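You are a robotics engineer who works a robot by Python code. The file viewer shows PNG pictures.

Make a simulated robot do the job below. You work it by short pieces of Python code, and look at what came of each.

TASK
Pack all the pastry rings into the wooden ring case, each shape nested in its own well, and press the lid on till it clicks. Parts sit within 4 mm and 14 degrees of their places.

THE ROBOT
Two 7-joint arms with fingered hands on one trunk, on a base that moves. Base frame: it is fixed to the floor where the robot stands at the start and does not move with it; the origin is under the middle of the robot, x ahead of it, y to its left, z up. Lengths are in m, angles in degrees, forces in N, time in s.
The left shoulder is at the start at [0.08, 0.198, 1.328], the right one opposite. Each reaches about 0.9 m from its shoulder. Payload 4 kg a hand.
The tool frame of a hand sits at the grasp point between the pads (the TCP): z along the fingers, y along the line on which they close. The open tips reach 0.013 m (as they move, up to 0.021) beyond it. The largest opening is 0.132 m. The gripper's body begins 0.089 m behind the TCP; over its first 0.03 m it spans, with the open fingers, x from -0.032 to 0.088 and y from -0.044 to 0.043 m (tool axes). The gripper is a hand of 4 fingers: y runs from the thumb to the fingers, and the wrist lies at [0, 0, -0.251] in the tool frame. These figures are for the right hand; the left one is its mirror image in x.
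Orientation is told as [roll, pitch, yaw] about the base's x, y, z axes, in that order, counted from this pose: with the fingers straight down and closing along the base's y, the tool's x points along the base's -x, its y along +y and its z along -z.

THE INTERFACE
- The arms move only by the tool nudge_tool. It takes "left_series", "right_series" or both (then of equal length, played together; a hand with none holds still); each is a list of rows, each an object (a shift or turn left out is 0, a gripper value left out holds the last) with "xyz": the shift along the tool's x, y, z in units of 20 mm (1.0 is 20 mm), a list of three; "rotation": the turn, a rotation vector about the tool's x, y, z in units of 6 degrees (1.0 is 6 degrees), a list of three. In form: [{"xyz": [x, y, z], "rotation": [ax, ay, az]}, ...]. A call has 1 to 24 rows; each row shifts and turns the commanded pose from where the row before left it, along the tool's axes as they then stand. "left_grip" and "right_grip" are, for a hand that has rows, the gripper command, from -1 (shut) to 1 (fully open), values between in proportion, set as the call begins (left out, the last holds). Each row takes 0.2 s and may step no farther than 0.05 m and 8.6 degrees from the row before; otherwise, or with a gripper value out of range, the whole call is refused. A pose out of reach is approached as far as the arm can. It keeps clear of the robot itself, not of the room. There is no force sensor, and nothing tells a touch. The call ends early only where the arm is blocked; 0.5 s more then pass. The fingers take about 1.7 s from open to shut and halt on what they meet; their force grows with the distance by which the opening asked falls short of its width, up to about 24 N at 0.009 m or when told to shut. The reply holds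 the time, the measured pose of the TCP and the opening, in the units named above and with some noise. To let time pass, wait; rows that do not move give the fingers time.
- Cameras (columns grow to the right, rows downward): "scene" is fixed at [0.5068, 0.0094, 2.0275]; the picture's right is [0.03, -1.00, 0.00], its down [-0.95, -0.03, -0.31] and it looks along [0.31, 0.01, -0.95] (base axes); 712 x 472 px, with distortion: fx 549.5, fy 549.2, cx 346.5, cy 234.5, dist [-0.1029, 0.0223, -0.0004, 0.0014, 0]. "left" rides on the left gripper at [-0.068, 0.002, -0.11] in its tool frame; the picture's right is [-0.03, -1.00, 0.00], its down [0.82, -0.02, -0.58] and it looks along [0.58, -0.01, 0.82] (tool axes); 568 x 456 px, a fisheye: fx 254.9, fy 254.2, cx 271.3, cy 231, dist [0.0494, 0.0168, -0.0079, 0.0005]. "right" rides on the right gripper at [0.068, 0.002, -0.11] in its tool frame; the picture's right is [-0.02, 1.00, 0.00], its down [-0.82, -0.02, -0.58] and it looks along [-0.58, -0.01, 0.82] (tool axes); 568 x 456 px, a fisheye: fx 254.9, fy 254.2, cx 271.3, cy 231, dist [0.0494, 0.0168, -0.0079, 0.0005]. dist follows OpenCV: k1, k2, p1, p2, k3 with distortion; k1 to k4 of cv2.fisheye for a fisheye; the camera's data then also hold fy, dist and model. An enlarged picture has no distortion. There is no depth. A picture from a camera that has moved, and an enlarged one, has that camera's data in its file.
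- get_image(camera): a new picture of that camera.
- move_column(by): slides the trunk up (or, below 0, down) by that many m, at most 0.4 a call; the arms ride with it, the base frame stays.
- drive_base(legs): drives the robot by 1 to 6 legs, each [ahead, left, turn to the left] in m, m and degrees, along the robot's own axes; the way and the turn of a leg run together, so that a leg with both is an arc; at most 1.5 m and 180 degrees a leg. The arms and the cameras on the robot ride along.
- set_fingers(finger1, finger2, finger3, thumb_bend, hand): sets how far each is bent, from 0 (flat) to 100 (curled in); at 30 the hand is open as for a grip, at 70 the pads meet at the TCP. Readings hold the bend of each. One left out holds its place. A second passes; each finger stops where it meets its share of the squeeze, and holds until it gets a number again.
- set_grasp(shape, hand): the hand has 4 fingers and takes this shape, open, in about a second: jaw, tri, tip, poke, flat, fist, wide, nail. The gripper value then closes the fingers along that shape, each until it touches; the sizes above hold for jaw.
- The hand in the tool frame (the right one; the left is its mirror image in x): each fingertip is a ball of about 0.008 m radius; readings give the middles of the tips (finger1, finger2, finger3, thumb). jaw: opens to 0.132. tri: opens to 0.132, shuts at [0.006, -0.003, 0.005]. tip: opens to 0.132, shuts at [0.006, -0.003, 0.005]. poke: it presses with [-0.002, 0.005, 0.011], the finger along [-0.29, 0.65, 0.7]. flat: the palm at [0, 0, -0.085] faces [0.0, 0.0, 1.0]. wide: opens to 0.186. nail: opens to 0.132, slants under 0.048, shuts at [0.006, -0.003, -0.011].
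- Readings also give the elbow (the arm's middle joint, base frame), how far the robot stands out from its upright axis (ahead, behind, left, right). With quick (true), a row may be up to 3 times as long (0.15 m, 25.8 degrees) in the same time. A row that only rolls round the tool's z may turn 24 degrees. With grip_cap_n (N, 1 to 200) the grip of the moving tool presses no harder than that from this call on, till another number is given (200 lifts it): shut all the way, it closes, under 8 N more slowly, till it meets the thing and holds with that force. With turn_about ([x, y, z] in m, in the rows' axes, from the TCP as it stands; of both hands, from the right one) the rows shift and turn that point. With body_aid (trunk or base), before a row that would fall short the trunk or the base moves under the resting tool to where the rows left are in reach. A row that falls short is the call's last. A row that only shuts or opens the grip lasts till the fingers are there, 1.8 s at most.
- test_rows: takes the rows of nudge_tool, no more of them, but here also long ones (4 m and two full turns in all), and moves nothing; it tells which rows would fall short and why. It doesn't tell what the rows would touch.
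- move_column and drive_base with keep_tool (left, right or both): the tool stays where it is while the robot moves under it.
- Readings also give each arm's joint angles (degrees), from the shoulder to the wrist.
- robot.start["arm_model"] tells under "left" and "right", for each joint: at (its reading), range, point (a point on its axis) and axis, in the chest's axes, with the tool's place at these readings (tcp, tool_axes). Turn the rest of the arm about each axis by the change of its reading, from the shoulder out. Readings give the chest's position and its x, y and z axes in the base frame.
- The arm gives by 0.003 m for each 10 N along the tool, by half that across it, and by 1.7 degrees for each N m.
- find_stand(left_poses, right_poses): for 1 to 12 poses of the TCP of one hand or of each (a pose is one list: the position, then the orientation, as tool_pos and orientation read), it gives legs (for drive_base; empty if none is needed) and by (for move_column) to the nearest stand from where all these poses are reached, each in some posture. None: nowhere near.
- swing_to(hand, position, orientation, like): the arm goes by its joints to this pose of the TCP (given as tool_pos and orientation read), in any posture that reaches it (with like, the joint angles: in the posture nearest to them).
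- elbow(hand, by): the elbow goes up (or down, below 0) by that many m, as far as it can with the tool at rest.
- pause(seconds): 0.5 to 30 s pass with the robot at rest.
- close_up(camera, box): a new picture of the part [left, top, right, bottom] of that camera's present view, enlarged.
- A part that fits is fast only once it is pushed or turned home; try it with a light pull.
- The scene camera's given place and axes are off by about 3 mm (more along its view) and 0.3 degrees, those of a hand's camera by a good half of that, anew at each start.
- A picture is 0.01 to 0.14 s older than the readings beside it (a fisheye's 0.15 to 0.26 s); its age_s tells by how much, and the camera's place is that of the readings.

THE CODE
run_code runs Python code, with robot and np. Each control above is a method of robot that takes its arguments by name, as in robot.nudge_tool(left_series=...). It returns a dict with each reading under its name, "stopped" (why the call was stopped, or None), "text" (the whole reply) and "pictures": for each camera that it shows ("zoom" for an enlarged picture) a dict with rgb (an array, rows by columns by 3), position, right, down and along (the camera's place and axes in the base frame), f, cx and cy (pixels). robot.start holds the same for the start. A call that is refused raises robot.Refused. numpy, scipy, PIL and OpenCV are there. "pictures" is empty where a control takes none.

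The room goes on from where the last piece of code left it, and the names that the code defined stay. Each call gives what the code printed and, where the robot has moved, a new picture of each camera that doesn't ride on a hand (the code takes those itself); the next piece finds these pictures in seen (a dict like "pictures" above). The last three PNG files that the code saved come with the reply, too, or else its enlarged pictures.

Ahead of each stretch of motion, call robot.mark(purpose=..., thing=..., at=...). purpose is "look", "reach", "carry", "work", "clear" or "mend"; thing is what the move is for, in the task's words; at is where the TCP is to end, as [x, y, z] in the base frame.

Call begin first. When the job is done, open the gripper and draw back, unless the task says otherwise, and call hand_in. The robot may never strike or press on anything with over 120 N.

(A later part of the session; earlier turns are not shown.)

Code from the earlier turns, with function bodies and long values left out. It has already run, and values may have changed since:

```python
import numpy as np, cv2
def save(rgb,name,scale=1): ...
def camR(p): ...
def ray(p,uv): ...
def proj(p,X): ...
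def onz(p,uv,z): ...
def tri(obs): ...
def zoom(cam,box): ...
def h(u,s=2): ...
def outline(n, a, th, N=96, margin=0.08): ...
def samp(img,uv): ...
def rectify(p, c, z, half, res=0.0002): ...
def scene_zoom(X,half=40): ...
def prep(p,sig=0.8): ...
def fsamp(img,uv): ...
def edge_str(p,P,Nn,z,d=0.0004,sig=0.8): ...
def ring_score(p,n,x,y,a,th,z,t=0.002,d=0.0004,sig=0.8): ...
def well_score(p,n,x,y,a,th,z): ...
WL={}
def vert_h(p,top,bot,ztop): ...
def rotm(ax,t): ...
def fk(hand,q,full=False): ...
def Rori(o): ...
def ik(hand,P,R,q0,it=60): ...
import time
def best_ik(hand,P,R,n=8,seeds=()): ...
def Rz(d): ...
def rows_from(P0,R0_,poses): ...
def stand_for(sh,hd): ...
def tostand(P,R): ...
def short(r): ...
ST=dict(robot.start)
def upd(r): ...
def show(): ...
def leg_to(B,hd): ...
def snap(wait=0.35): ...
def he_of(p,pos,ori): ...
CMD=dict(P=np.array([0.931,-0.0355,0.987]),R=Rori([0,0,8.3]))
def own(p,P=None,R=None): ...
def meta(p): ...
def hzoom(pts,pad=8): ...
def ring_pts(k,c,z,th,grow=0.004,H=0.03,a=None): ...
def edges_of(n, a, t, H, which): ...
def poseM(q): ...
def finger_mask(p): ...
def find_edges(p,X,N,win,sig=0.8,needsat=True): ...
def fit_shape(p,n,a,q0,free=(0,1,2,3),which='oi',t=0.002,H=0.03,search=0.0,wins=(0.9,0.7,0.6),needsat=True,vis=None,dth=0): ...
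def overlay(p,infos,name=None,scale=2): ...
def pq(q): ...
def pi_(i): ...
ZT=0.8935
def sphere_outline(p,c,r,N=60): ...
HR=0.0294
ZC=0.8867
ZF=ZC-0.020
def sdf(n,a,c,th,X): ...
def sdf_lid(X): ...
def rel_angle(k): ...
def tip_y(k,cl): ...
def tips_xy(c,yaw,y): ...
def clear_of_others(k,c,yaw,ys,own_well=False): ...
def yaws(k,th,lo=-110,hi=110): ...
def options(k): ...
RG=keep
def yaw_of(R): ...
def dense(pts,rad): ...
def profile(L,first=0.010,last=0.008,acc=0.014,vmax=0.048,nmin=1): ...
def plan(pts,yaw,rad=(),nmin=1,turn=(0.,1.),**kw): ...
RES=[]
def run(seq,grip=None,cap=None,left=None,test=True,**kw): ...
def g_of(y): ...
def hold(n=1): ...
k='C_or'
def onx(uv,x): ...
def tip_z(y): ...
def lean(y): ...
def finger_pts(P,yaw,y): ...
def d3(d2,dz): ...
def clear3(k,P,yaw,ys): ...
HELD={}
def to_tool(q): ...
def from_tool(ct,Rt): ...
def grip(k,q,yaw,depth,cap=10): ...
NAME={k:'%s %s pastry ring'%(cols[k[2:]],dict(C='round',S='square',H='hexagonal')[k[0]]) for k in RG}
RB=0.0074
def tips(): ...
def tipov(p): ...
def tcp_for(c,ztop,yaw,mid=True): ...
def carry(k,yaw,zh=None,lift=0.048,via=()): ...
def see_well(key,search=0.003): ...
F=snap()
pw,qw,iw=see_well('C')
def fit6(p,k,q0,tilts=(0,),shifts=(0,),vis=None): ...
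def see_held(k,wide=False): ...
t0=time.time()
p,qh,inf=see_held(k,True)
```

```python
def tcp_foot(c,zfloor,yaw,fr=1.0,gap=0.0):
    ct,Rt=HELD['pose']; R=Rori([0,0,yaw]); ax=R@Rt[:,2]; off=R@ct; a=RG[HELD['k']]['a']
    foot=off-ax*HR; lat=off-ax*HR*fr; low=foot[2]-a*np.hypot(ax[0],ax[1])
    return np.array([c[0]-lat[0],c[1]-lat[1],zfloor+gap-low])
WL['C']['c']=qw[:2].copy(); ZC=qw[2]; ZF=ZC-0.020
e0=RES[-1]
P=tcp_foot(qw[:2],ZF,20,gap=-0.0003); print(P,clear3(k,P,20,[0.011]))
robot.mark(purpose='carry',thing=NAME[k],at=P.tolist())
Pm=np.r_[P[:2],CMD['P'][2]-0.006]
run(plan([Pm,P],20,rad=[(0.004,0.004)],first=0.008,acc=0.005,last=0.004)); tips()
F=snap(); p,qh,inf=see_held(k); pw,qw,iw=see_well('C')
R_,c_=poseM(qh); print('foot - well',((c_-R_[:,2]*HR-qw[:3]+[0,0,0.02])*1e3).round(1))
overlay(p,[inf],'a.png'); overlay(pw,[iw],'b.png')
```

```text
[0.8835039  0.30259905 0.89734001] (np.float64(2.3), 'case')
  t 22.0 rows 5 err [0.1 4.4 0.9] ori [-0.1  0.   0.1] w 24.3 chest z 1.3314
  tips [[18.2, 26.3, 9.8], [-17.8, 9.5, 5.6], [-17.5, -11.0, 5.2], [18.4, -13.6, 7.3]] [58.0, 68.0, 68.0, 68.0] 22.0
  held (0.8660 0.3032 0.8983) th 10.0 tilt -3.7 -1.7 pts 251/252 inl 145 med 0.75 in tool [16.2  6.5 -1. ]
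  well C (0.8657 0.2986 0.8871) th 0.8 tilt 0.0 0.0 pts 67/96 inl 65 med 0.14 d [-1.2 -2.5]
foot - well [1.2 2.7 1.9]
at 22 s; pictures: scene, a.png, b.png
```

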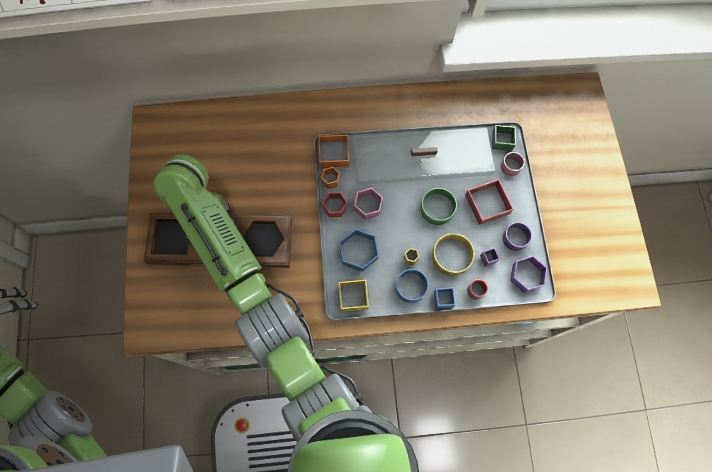

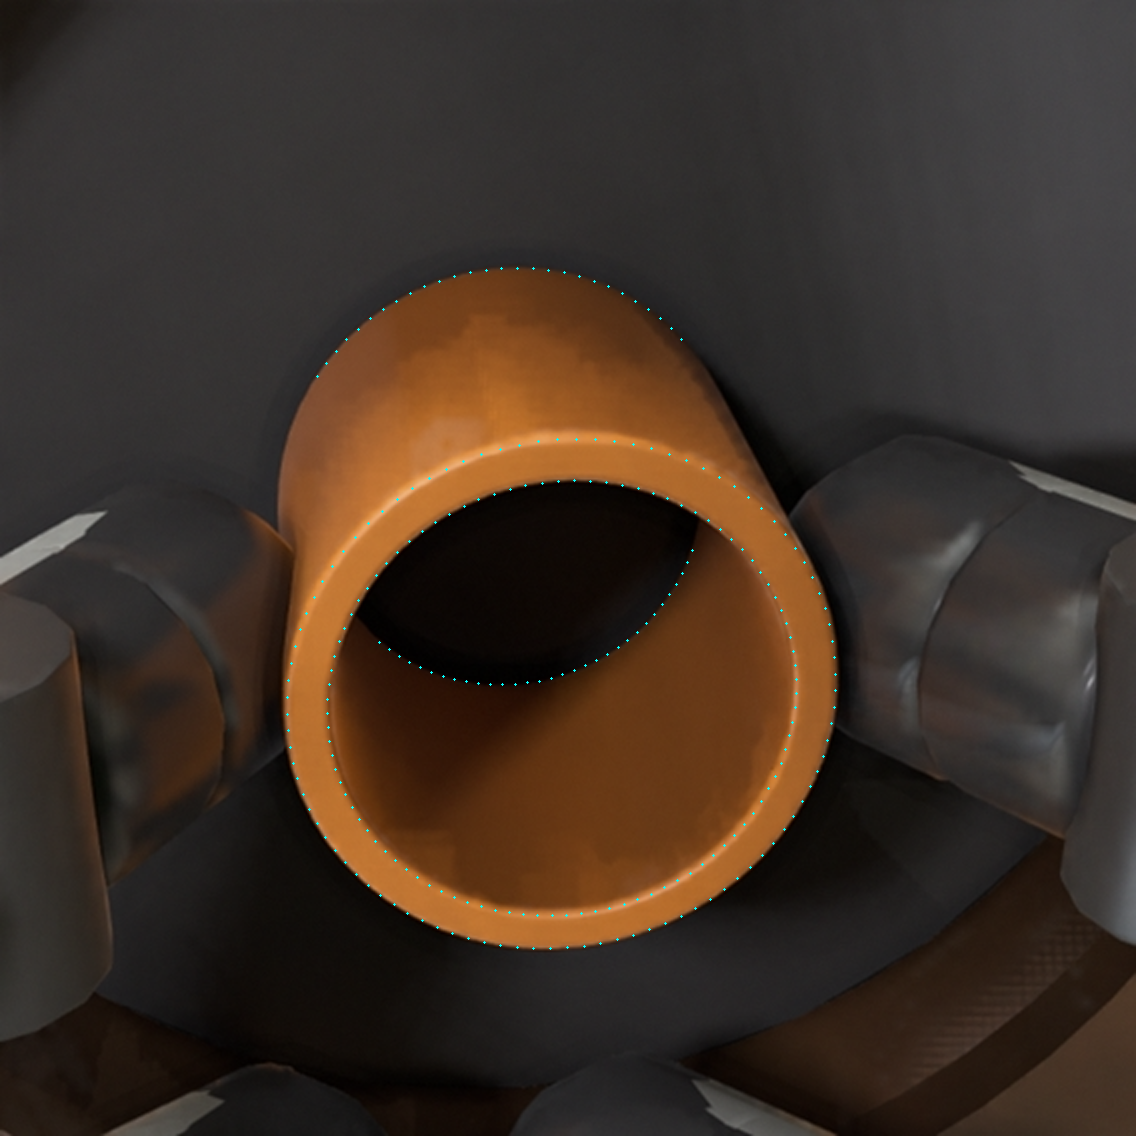

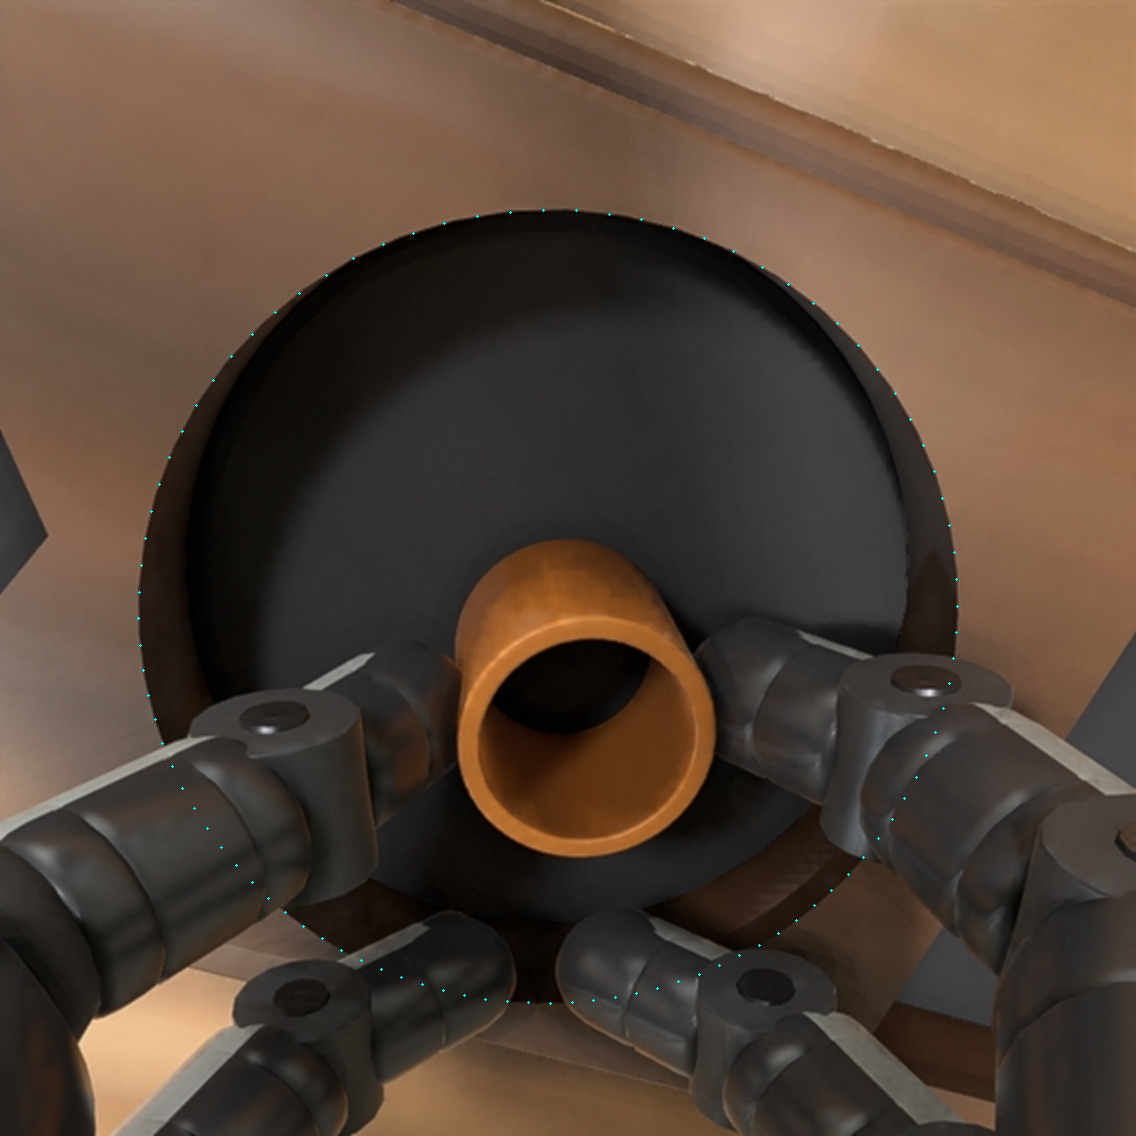

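```python
P=tcp_foot(qw[:2],qw[2]-0.020,20,gap=-0.0002); print((P-CMD['P'])*1e3)
run([(P,20)]); tips()
F=snap(); p,qh,inf=see_held(k); pw,qw,iw=see_well('C')
R_,c_=poseM(qh); print('foot - well',((c_-R_[:,2]*HR-qw[:3]+[0,0,0.02])*1e3).round(1))
print('given - own',((pw['given'][0]-pw['position'])*1e3).round(1))
overlay(pw,[iw],'b.png')
```

```text
[-1.22665283 -2.7228094  -1.10515837]
  t 22.7 rows 1 err [1.3 5.6 0.6] ori [0.  0.  0.1] w 24.2 chest z 1.3313
  tips [[17.8, 28.0, 7.4], [-17.8, 9.5, 5.6], [-17.5, -11.0, 5.2], [17.6, -10.6, 6.1]] [57.0, 68.0, 68.0, 70.0] 22.7
  held (0.8631 0.3034 0.8978) th 10.0 tilt -3.6 -3.4 pts 250/253 inl 145 med 0.59 in tool [16.8  9.9 -1.6]
  well C (0.8653 0.2979 0.8865) th 0.8 tilt 0.0 0.0 pts 64/96 inl 60 med 0.13 d [-1.6 -3.2]
foot - well [-0.5  3.7  2. ]
given - own [0.9 2.6 0.1]
at 23 s; pictures: scene, b.png
```

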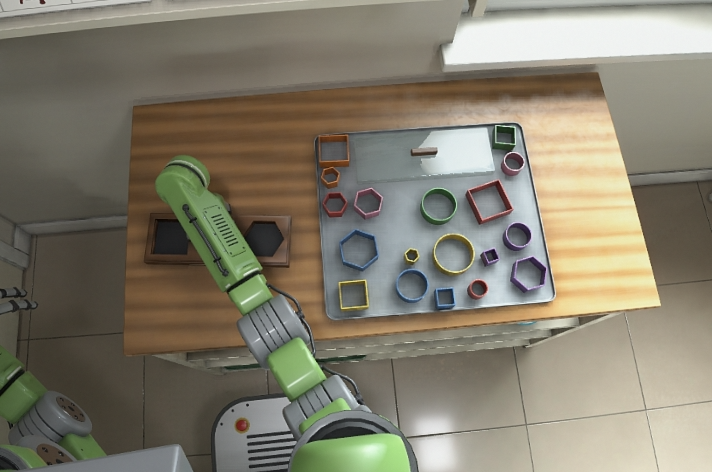

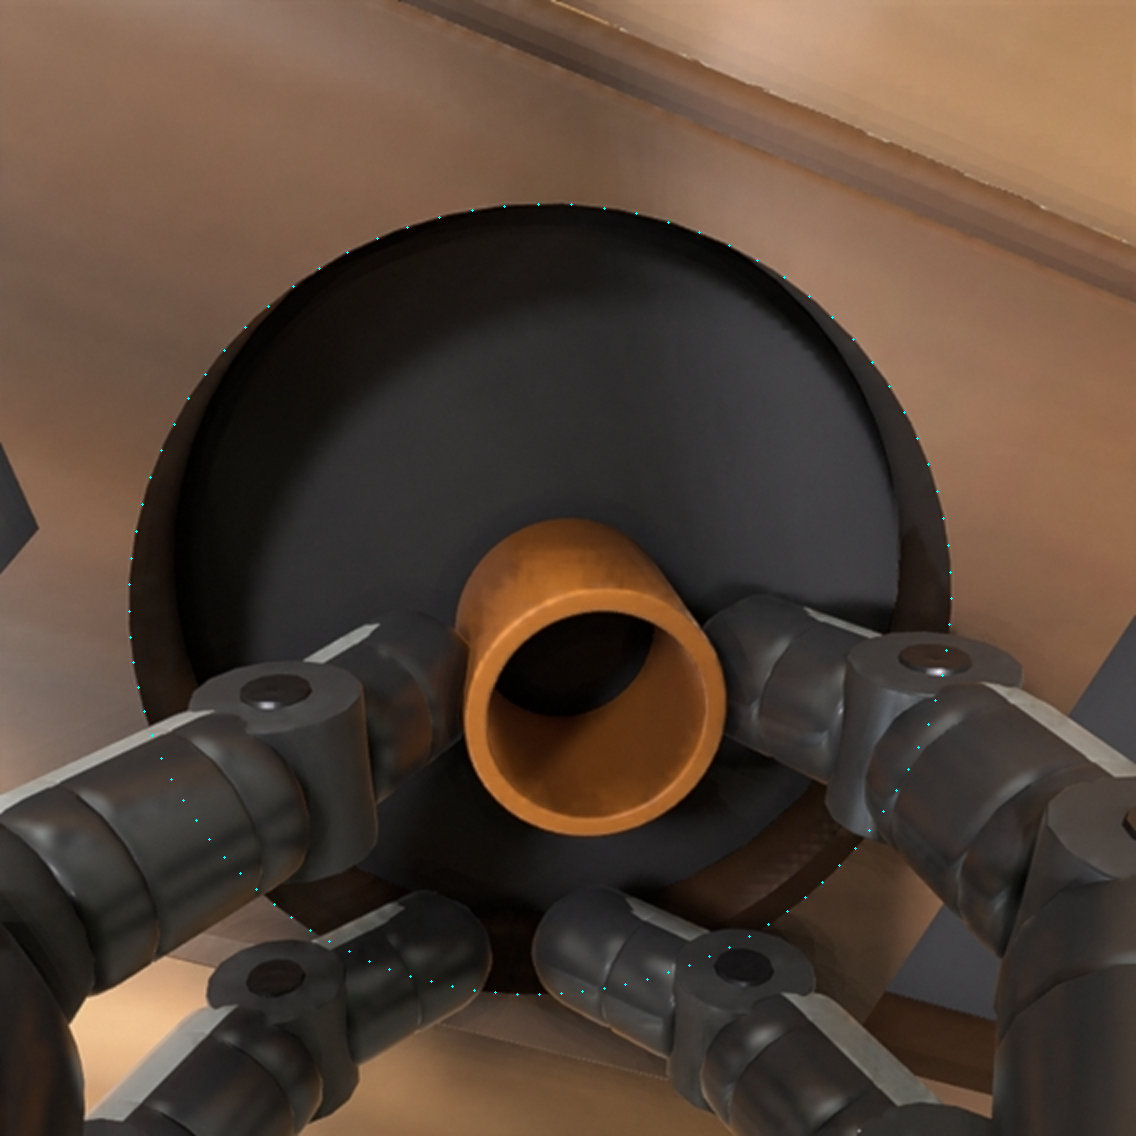

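```python
WL['S']['a']=WL['H']['a']=0.0408; WL['C']['a']=0.0458
P=CMD['P']+[0.0005,-0.0040,0.0010]
run([(CMD['P']+[0.0002,-0.001,0.0013],20),(P,20)]); tips()
F=snap(); p,qh,inf=see_held(k); pw,qw,iw=see_well('C')
R_,c_=poseM(qh); print('foot - well',((c_-R_[:,2]*HR-qw[:3]+[0,0,0.02])*1e3).round(1))
overlay(pw,[iw],'b.png')
```

```text
t 23.5 rows 2 err [-0.9  4.2  1. ] ori [-0.1  0.   0.1] w 23.8 chest z 1.3313
  tips [[17.5, 31.4, 9.7], [-17.8, 9.5, 5.6], [-17.5, -11.0, 5.2], [19.2, -8.1, 4.7]] [55.0, 68.0, 68.0, 69.0] 23.5
  held (0.8626 0.3022 0.8987) th 10.0 tilt -8.0 -3.0 pts 248/249 inl 143 med 0.46 in tool [16.8 12.8 -1.5]
  well C (0.8662 0.2978 0.8873) th 0.8 tilt 0.0 0.0 pts 61/96 inl 60 med 0.11 d [-0.7 -3.3]
foot - well [-2.1  0.3  2.3]
at 24 s; pictures: scene, b.png
```

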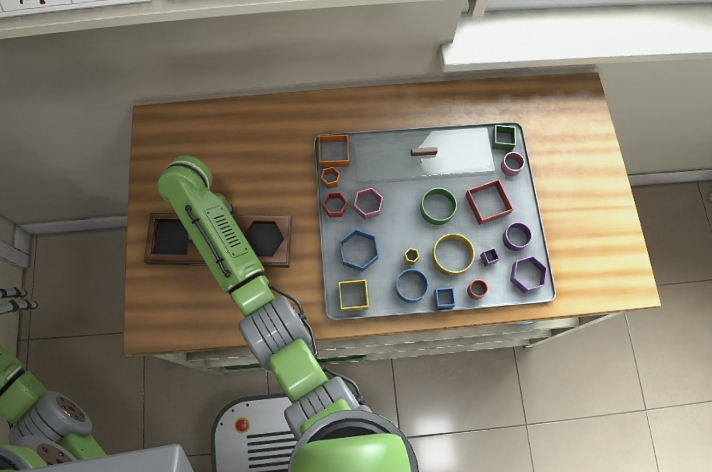

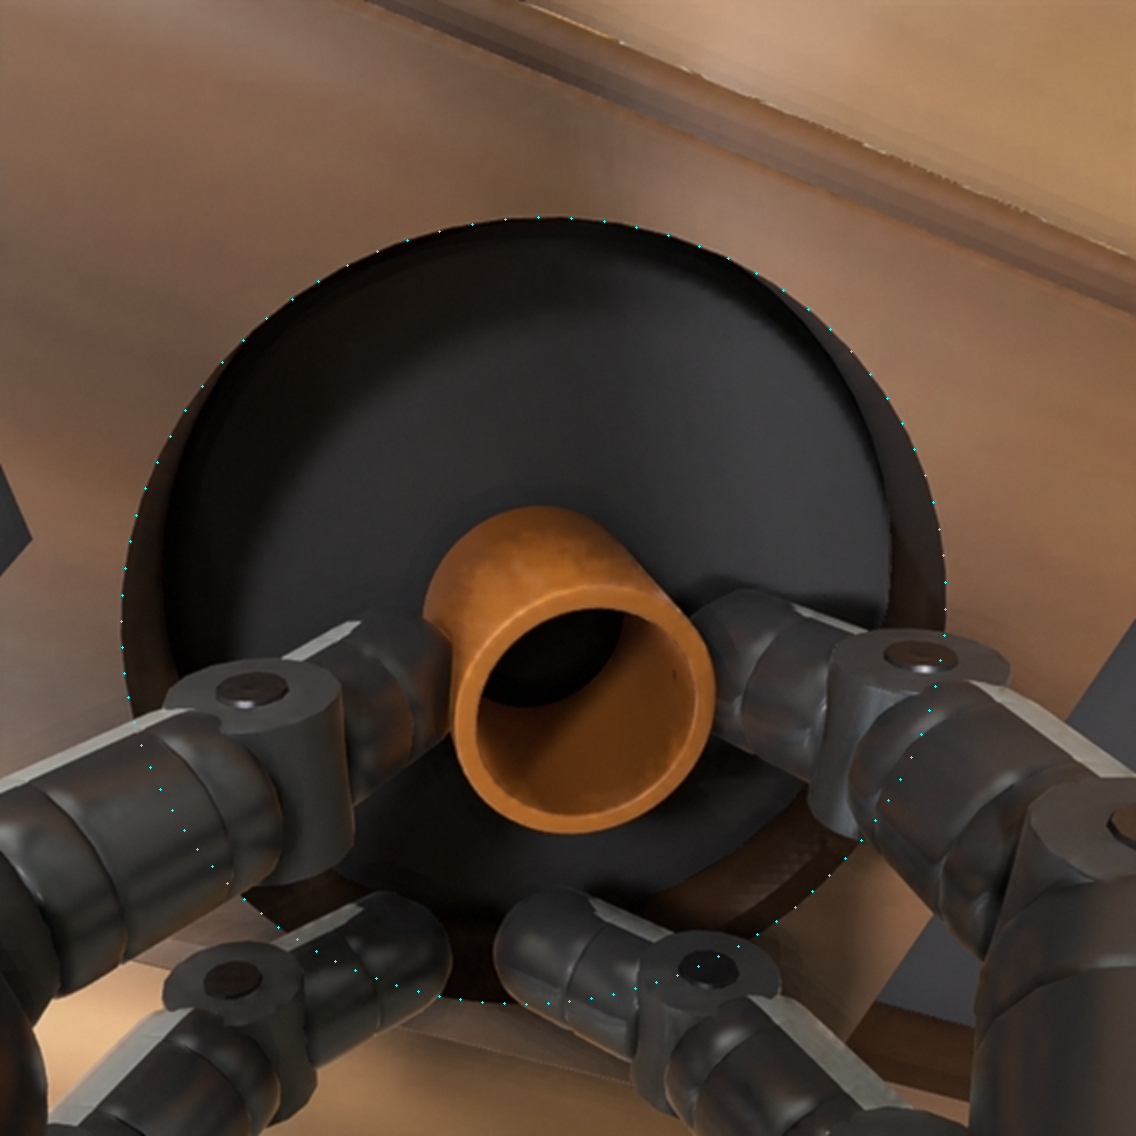

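```python
robot.mark(purpose='clear',thing=NAME[k],at=(CMD['P']+[0,0,0.03]).tolist())
rr=upd(robot.set_fingers(thumb_bend=62,finger1=51,hand='right')); tips()
F=snap(); pw,qw,iw=see_well('C')
def see_ring(k,c,z,th,search=0.004,grow=0.008,vis=None):
    r=RG[k]; p=hzoom(ring_pts(k,c,z,th,grow))
    q,inf=fit_shape(p,r['n'],r['a'],[*c,z,th],search=search,dth=4,H=HR,wins=(1.2,0.9,0.7,0.6),vis=vis)
    print('  ring',k,pq(q),pi_(inf),'d',((q[:2]-c)*1e3).round(1)); return p,q,inf
p,q,inf=see_ring(k,qw[:2],qw[2]+0.0094,0,search=0.006)
q6,i6=fit6(p,k,q); print(pq(q6),pi_(i6))
overlay(pw,[iw],'b.png'); overlay(p,[i6],'a.png')
```

```text
tips [[17.9, 40.4, 7.1], [-17.8, 9.5, 5.6], [-17.5, -11.0, 5.2], [18.9, -20.9, 4.4]] [50.0, 68.0, 68.0, 62.0] 24.8
  well C (0.8664 0.2985 0.8875) th 0.8 tilt 0.0 0.0 pts 69/96 inl 63 med 0.12 d [-0.5 -2.5]
  ring C_or (0.8643 0.2990 0.8967) th 0.0 tilt 0.0 0.0 pts 191/192 inl 90 med 1.15 d [-2.1  0.4]
(0.8642 0.2989 0.8971) th 0.0 tilt -0.0 0.5 pts 249/252 inl 148 med 0.54
at 25 s; pictures: scene, b.png, a.png
```

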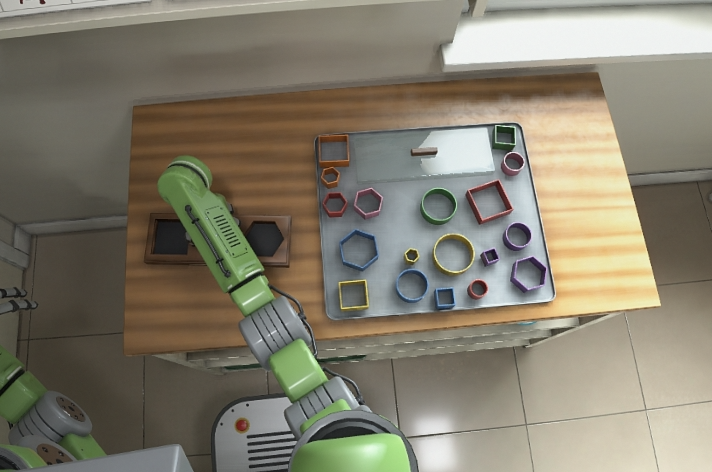

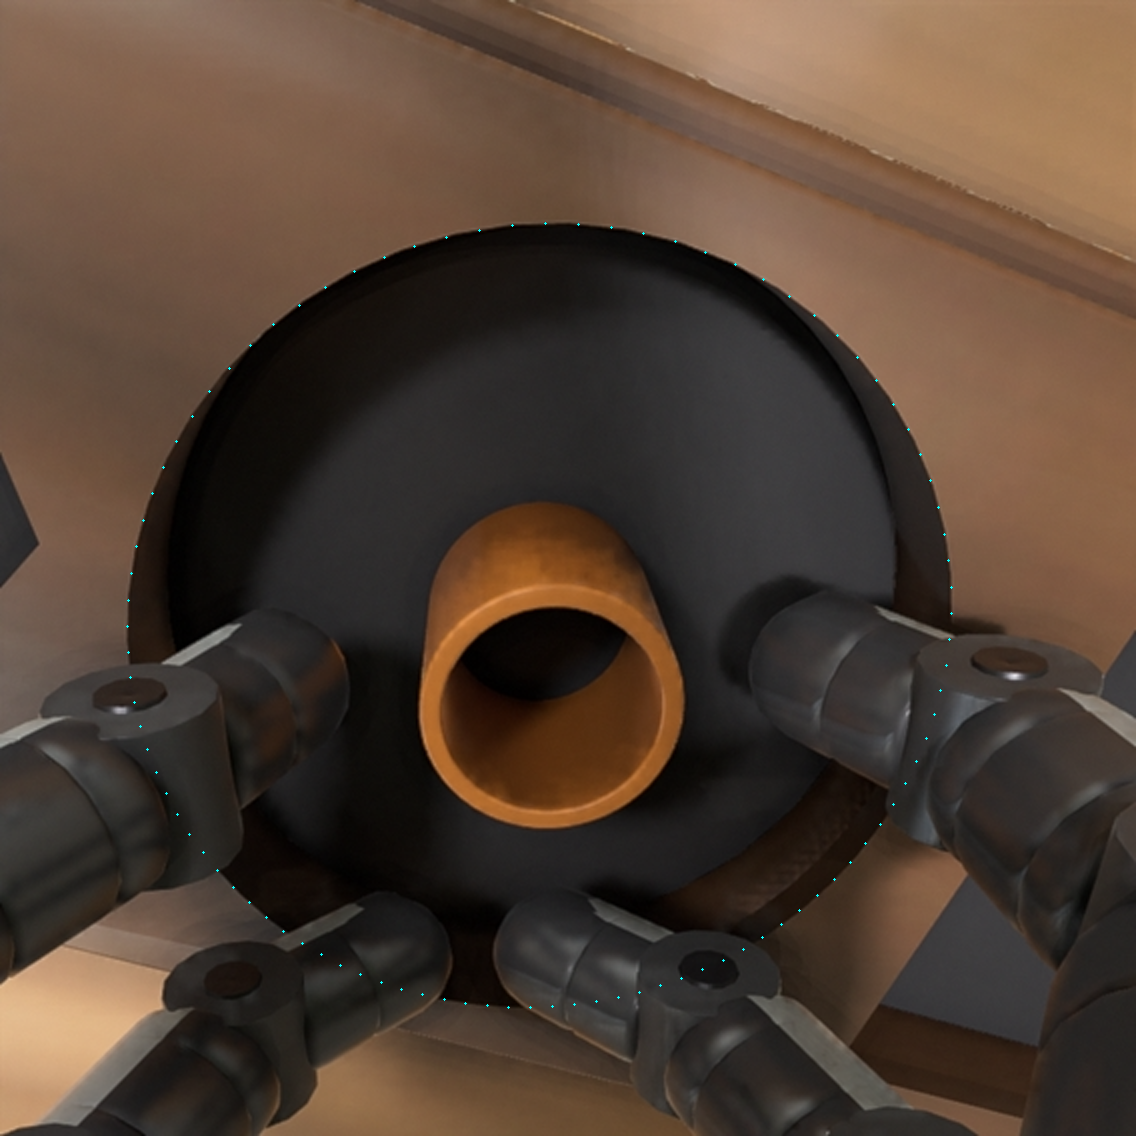

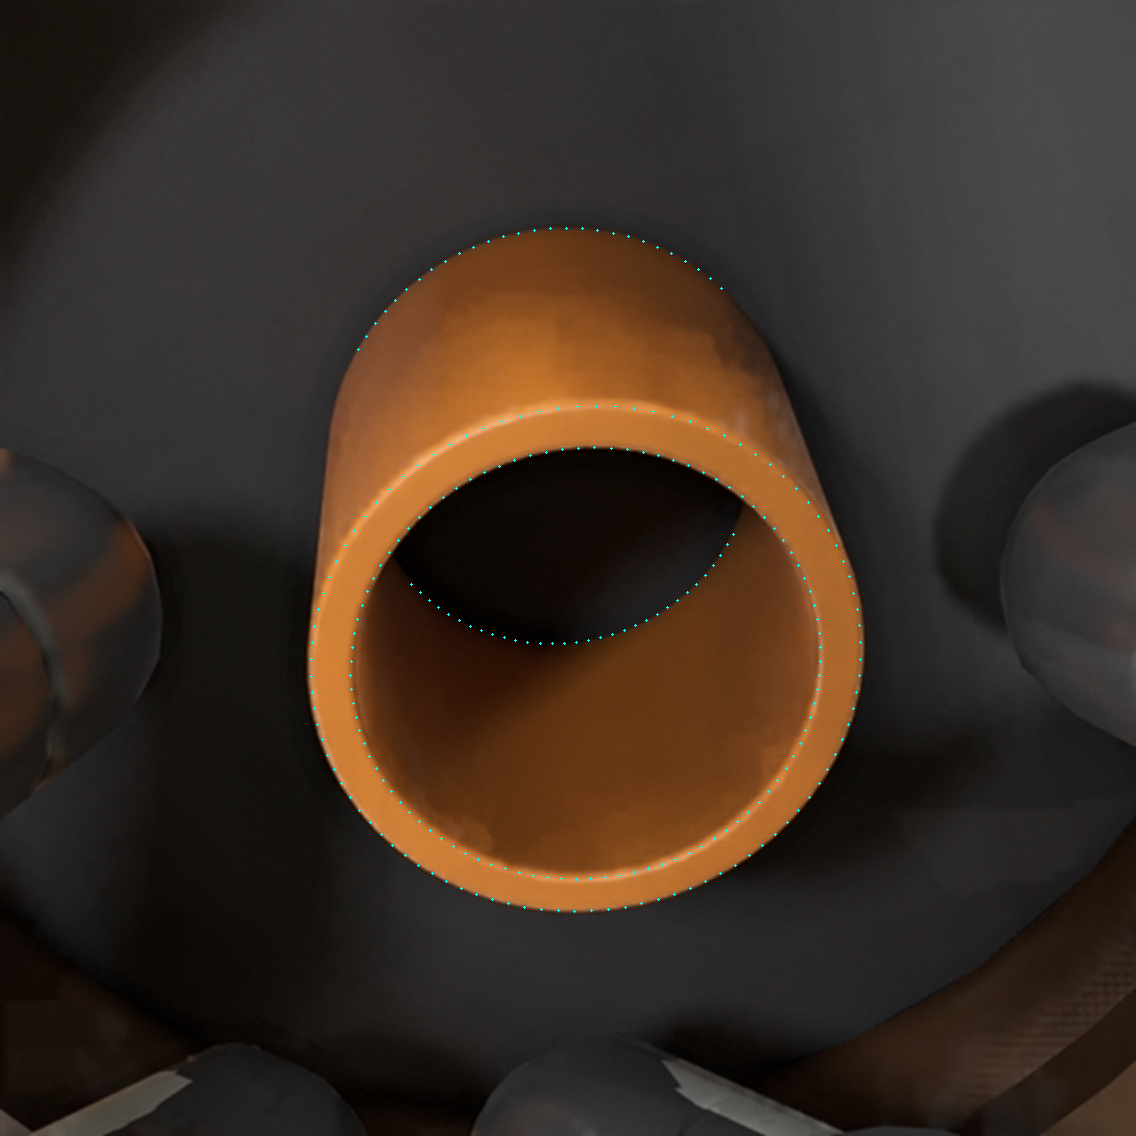

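```python
WL['C']['c']=qw[:2].copy(); ZC=0.8875; ZF=ZC-0.0198
for kk in 'SH': WL[kk]['c']=WL[kk]['c_s']+(WL['C']['c']-WL['C']['c_s'])+[-0.0007,0.0007]
RG[k].update(at='well',c=q6[:2].copy(),z=q6[2],off=q6[:2]-qw[:2])
XO={kk:0.0 for kk in RG}; XO.update(C_rd=0.018,S_pu=0.018,H_ye=0.018)
def rel_angle(k): return 30. if (RG[k]['n']==6 and XO[k]) else 0.
def tip_y(k,cl):
    r=RG[k]; ys=np.arange(0.008,0.08,0.0001); d=sdf(r['n'],r['a'],np.zeros(2),np.radians(rel_angle(k)),np.c_[np.full(len(ys),0.018-abs(XO[k])),ys]); return ys[np.argmax(d>=RB+cl)]
def g_of(y): return (2*(y-0.008))/0.066-1
def tcp_at(k,c,ztop,yaw,depth): return np.r_[np.array(c[:2])-(Rori([0,0,yaw])@[XO[k],0,0])[:2],ztop-depth+0.005]
def options(k,depth=0.005,cl=0.004,step=3):
    r=RG[k]; yc,yo,yr=tip_y(k,0),tip_y(k,cl),tip_y(k,0.003); w=WL[k[0]]
    a=[(round(y),)+clear3(k,tcp_at(k,r['c'],ZT,y,depth),y,[yc-0.003,yo]) for y in yaws(k,r['th'],-130,130)]
    print(k,'xo',XO[k],'y contact %.1f open %.1f'%(yc*1e3,yo*1e3),[(x,float(c),n) for x,c,n in (a[::step] if r['n']==0 else a)])
for kk in ('C_rd','S_pu','H_ye'):
    for xo in (0.018,-0.018):
        XO[kk]=xo; options(kk)
    XO[kk]=0.018
for kk in ('S_bl','H_or'): options(kk)
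```

```text
C_rd xo 0.018 y contact 26.3 open 30.3 [(-130, 19.4, 'S_pu'), (-115, 14.9, 'S_pu'), (-100, 16.8, 'S_pu'), (-85, 10.7, 'C_ye'), (-70, 2.5, 'S_pu'), (-55, 4.5, 'C_ye'), (-40, 2.1, 'C_ye'), (-25, -5.5, 'C_ye'), (-10, -8.2, 'C_ye'), (5, -6.3, 'C_ye'), (20, 1.2, 'C_ye'), (35, 3.4, 'S_bl'), (50, -2.9, 'S_bl'), (65, -7.4, 'C_ye'), (80, -7.9, 'C_ye'), (95, -4.4, 'C_ye'), (110, 4.0, 'C_ye'), (125, 1.1, 'S_bl')]
C_rd xo -0.018 y contact 26.3 open 30.3 [(-130, -2.9, 'S_bl'), (-115, -7.4, 'C_ye'), (-100, -7.9, 'C_ye'), (-85, -4.4, 'C_ye'), (-70, 4.0, 'C_ye'), (-55, 1.1, 'S_bl'), (-40, -2.9, 'S_bl'), (-25, -1.4, 'S_bl'), (-10, 2.9, 'S_bl'), (5, 10.0, 'S_bl'), (20, 11.2, 'S_bl'), (35, 14.4, 'S_bl'), (50, 19.4, 'S_pu'), (65, 14.9, 'S_pu'), (80, 16.8, 'S_pu'), (95, 10.7, 'C_ye'), (110, 2.5, 'S_pu'), (125, 4.5, 'C_ye')]
S_pu xo 0.018 y contact 21.3 open 25.3 [(-69, 1.2, 'H_pu'), (21, -5.9, 'C_ye'), (111, -12.4, 'C_ye')]
S_pu xo -0.018 y contact 21.3 open 25.3 [(-69, -12.4, 'C_ye'), (21, 2.0, 'C_ye'), (111, 1.2, 'H_pu')]
H_ye xo 0.018 y contact 21.3 open 25.3 [(-102, -4.8, 'C_bl'), (-42, -5.5, 'C_ye'), (18, 9.0, 'C_ye'), (78, -4.8, 'C_bl')]
H_ye xo -0.018 y contact 21.3 open 25.3 [(-102, -4.8, 'C_bl'), (-42, -12.4, 'C_bl'), (18, -12.4, 'C_bl'), (78, -4.8, 'C_bl')]
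S_bl xo 0.0 y contact 26.3 open 30.3 [(-84, 7.5, 'C_bl'), (6, -5.0, 'C_bl'), (96, 7.5, 'C_bl')]
H_or xo 0.0 y contact 19.9 open 24.5 [(-103, -6.0, 'S_or'), (-43, -6.7, 'S_or'), (17, 2.0, 'S_or'), (77, -6.0, 'S_or')]
at 25 s; pictures: none, as the robot has not moved
```

```python
def rise(dz=0.028,grip=None,wait=0):
    P=CMD['P']+[0,0,dz]; robot.mark(purpose='clear',thing=NAME[HELD['k']],at=P.tolist())
    run(hold(wait)+plan([P],CMD['yaw'],first=0.007,acc=0.008,last=0.008),grip=grip)
def reach(k,yaw,cl=0.005,zh=0.917,zc=0.94,via=()):
    r=RG[k]; P=tcp_at(k,r['c'],ZT,yaw,0.005); Pg=P.copy(); P[2]=zh; d=P[:2]-CMD['P'][:2]; d/=np.linalg.norm(d)
    seq=plan([np.r_[CMD['P'][:2]+0.05*d,zc]]+[np.r_[v,zc] for v in via]+[np.r_[P[:2],zc],P],yaw,rad=[(0.03,0.03)]+[(0.1,0.1)]*len(via)+[(0.04,zc-zh-0.006)],first=0.012,acc=0.012,last=0.004)
    robot.mark(purpose='reach',thing=NAME[k],at=Pg.tolist())
    run(seq+seq[-1:],grip=g_of(tip_y(k,cl)),cap=CAP)
    snap(); p,q,inf=see_ring(k,r['c'],ZT,r['th'],search=0.006,grow=0.014); return p,q,inf
CAP=10
rise()
k='C_rd'; XO[k]=-0.018
p,q,inf=reach(k,30); tips(); overlay(p,[inf]+tipov(p),'a.png'); save(snap(0)['rgb'],'b.png',2)
```

```text
t 26.0 rows 3 err [1.2 4.9 1.3] ori [-0.1  0.   0.1] w 45.4 chest z 1.3313
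  t 30.1 rows 18 err [0.1 2.4 1.5] ori [0.1 0.  0.1] w 46.1 chest z 1.3306
  ring C_rd (0.7702 -0.2678 0.8918) th 0.0 tilt 0.0 0.0 pts 192/192 inl 163 med 0.30 d [0.1 1.8]
  tips [[18.2, 30.9, 4.0], [-17.5, 31.0, 5.9], [-18.8, -31.0, 4.6], [18.8, -30.5, 4.5]] [56.0, 56.0, 56.0, 56.0] 30.1
at 30 s; pictures: scene, a.png, b.png
```

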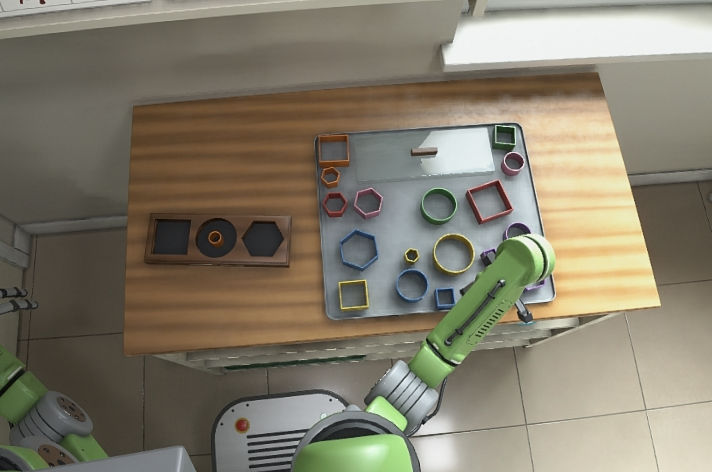

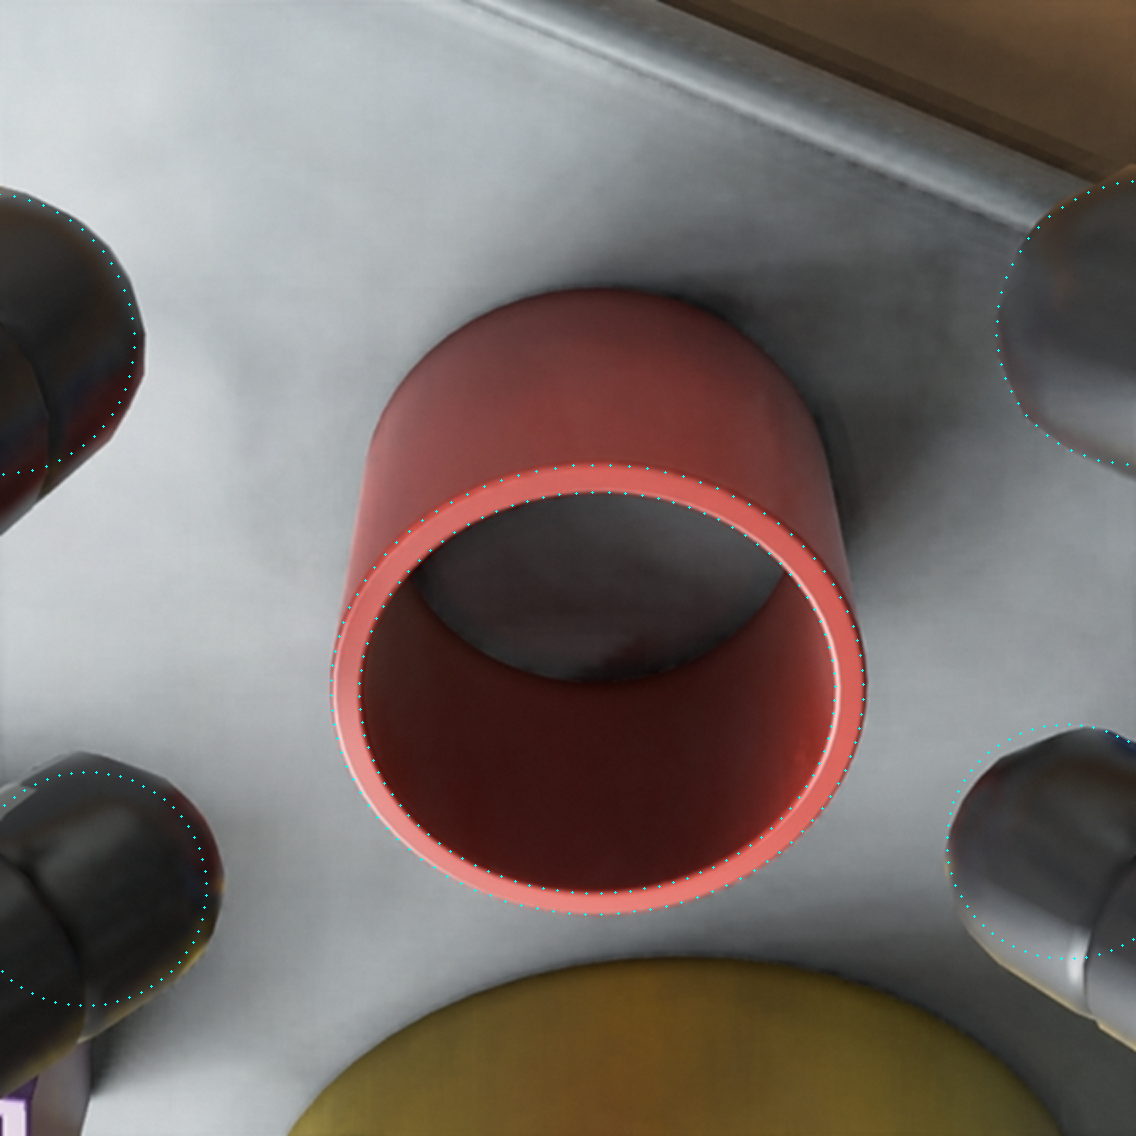

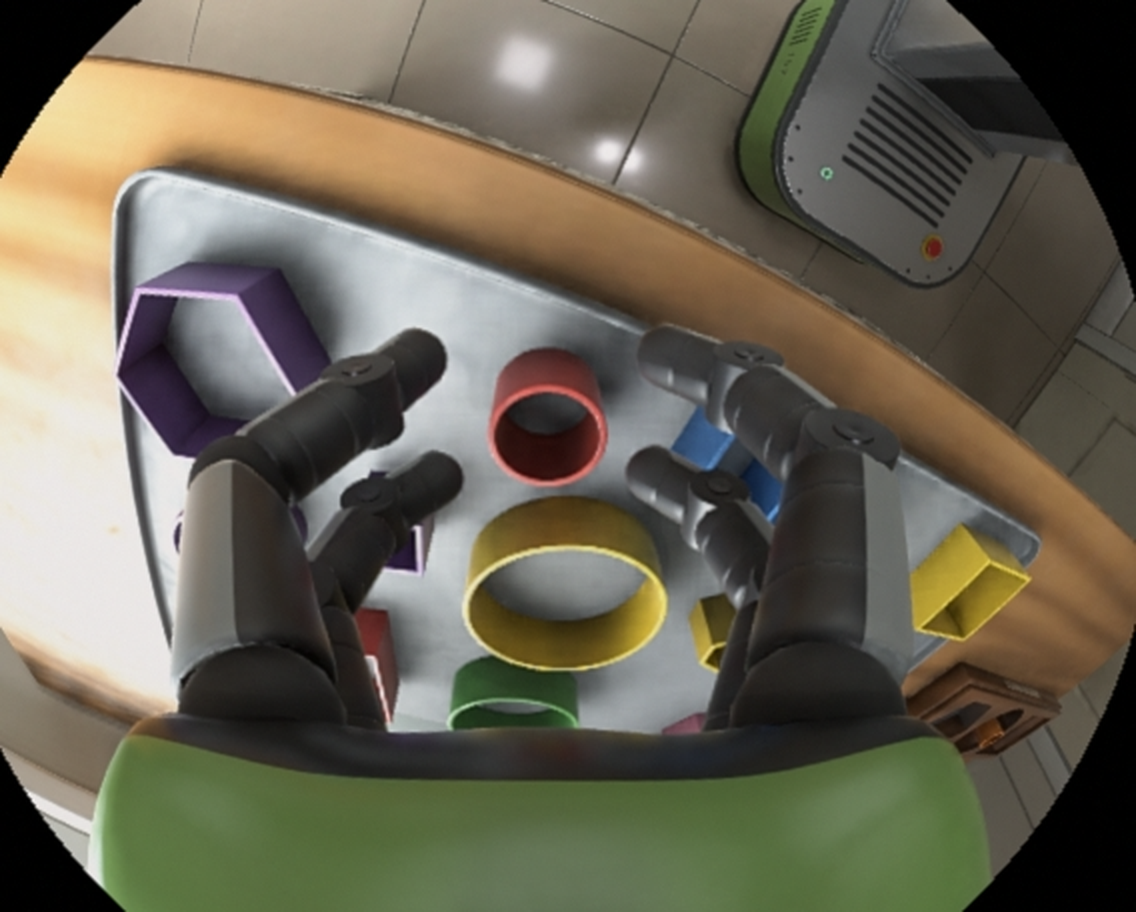

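```python
def grip(k,q,yaw,depth=0.005,sq=0.0042):
    r=RG[k]; P=tcp_at(k,q,q[2],yaw,depth); print('  clearance',clear3(k,P+[0,0,ZT-q[2]],yaw,[ST['right_width']/2+0.008,tip_y(k,0)-0.002]))
    robot.mark(purpose='reach',thing=NAME[k],at=P.tolist())
    run(plan([np.r_[P[:2],CMD['P'][2]-0.005],P],yaw,rad=[(0.003,0.003)],last=0.005,acc=0.005,first=0.007)); HELD['pose']=to_tool(q); HELD['k']=k
    run(hold(1),grip=g_of(tip_y(k,0)-sq),cap=CAP,test=False); tips(); print('  want y %.1f'%(tip_y(k,0)*1e3))
    snap(); return see_held(k)
p,qh,inf=grip(k,q,30); overlay(p,[inf]+tipov(p),'a.png')
```

```text
clearance (np.float64(11.2), 'S_bl')
  t 31.2 rows 4 err [0.3 2.2 0.4] ori [0.  0.  0.1] w 46.1 chest z 1.3329
  t 32.7 rows 1 err [0.1 2.2 0.7] ori [0.  0.  0.1] w 29.4 chest z 1.333
  tips [[18.0, 22.0, 5.5], [-18.4, 25.5, 5.8], [-18.3, -24.7, 6.3], [19.0, -20.5, 4.3]] [62.0, 59.0, 59.0, 61.0] 32.7
  want y 26.3
  held (0.7696 -0.2689 0.8933) th -0.0 tilt 0.9 0.7 pts 240/255 inl 212 med 0.40 in tool [-16.9  -0.7  -1.5]
at 33 s; pictures: scene, a.png
```

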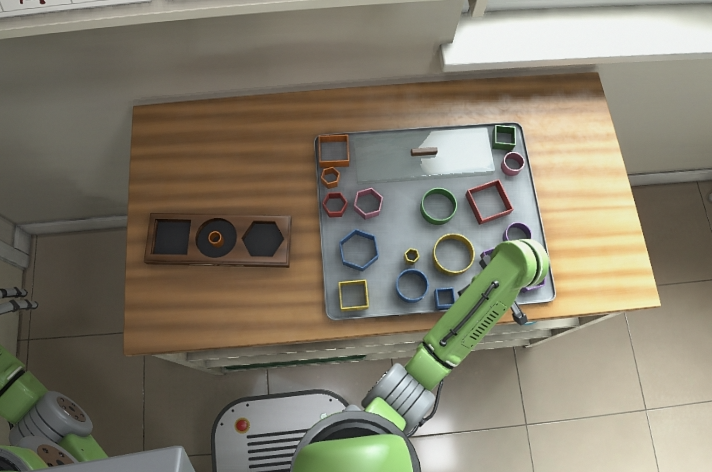

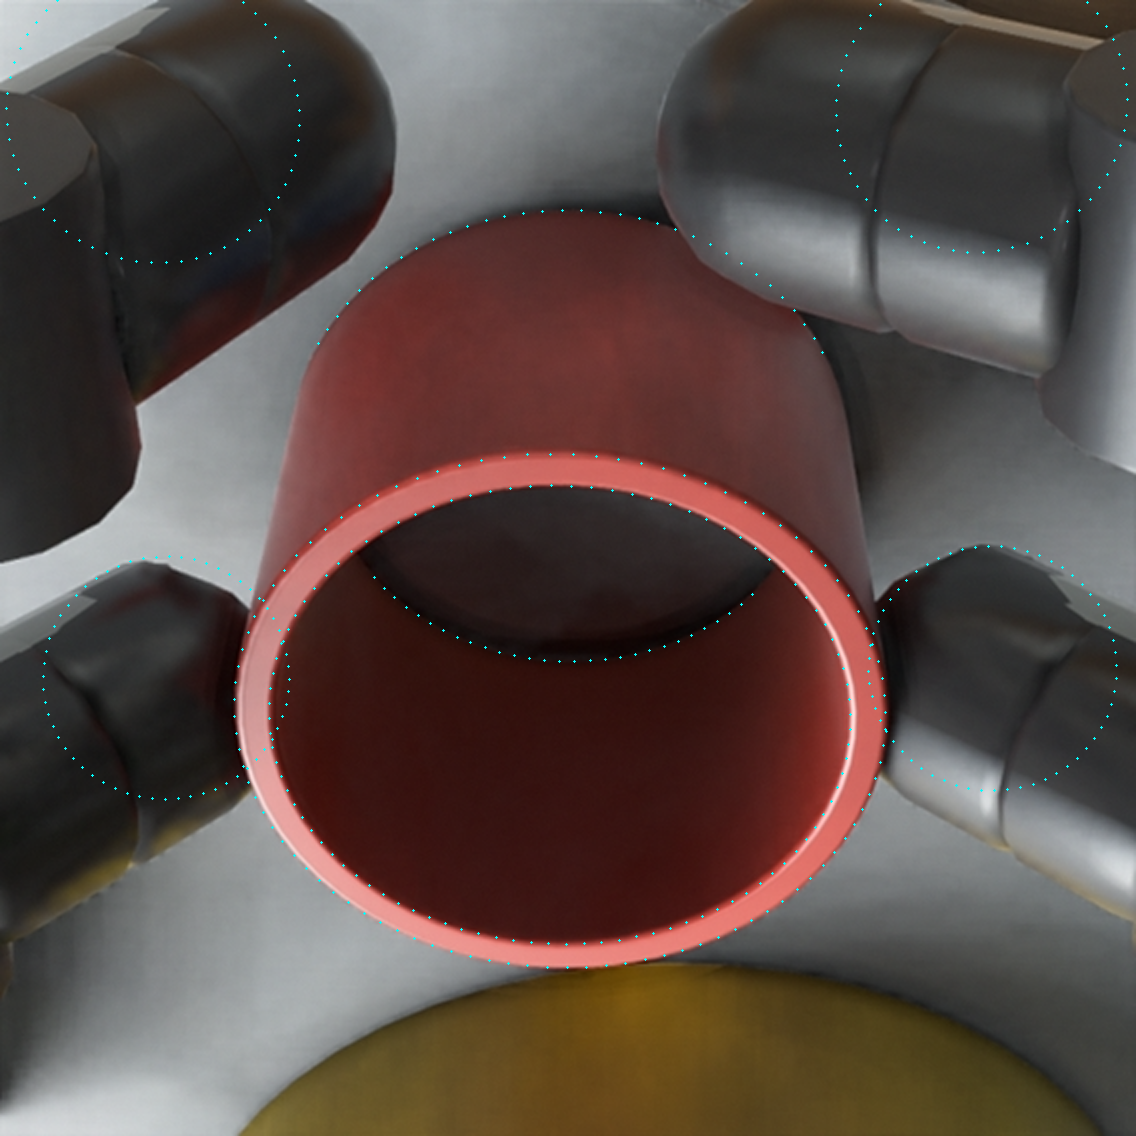

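```python
def prev_ring(k):
    c=[j for j,r in RG.items() if r['at']=='well' and j[0]==k[0]]
    return max(c,key=lambda j:RG[j]['a']) if c else None
def aim_off(k):
    j=prev_ring(k)
    if j is None: return np.zeros(2)
    o=RG[j]['off']; d=np.linalg.norm(o)
    return o*(0.5 if RG[k]['a']<WL[k[0]]['a']-0.003 else 0.25)
def carry(k,yaw,gap=0.006,zc=0.944,via=(),seq_only=False):
    w=WL[k[0]]; zf=(ZF+HR if prev_ring(k) else ZF+0.012)
    P=tcp_foot(w['c']+aim_off(k),zf,yaw,gap=gap); zc=max(zc,P[2]+0.014)
    pts=[np.r_[CMD['P'][:2],zc]]+[np.r_[v,zc] for v in via]+[np.r_[P[:2],zc],P]
    seq=plan(pts,yaw,rad=[(zc-CMD['P'][2]-0.033,0.03)]+[(0.1,0.1)]*len(via)+[(0.035,min(0.012,zc-P[2]-0.005))],first=0.008,acc=0.011,last=0.004)
    if seq_only: return seq
    robot.mark(purpose='carry',thing=NAME[k],at=tcp_foot(w['c'],ZF,yaw).tolist())
    run(seq+seq[-1:]); RG[k]['at']='hand'; tips()
def look_place(k,pics=True):
    snap(); p,qh,inf=see_held(k); pw,qw,iw=see_well(k[0]); WL[k[0]]['c']=qw[:2].copy(); WL[k[0]]['z']=qw[2]
    if WL[k[0]]['n']: WL[k[0]]['th']=qw[3]
    R_,c_=poseM(qh); f=(c_-R_[:,2]*HR-qw[:3]+[0,0,0.0198])*1e3; n=RG[k]['n']
    dth=((np.degrees(qh[3]-qw[3])+180/n)%(360/n)-180/n) if n else 0.
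    print('  foot - well',f.round(1),'top - well',((qh[:2]-qw[:2])*1e3).round(1),'aim',(aim_off(k)*1e3).round(1),'dth %.1f'%dth)
    if pics: overlay(pw,[iw,proj(pw,np.c_[outline(n,RG[k]['a'],qh[3])[0]+qh[:2],np.full(96,qh[2])])],'b.png'); overlay(p,[inf],'a.png')
    return qh,qw,dth
carry(k,30); qh,qw,dth=look_place(k)
```

```text
t 37.8 rows 19 err [-1.5  0.3  1.9] ori [0.  0.  0.1] w 28.9 chest z 1.3332
  tips [[18.6, 21.6, 4.5], [-18.0, 24.3, 5.5], [-18.3, -24.1, 6.2], [19.1, -22.5, 4.9]] [62.0, 61.0, 60.0, 61.0] 37.8
  held (0.8651 0.2986 0.9315) th -0.0 tilt 0.2 0.7 pts 246/256 inl 174 med 0.40 in tool [-16.5  -0.1  -0.2]
  well C (0.8661 0.3017 0.8869) th 0.8 tilt 0.0 0.0 pts 41/96 inl 37 med 0.13 d [-0.4  3.2]
  foot - well [-1.3 -3.  35.1] top - well [-1.  -3.1] aim [-1.1  0.2] dth 0.0
at 38 s; pictures: scene, b.png, a.png
```

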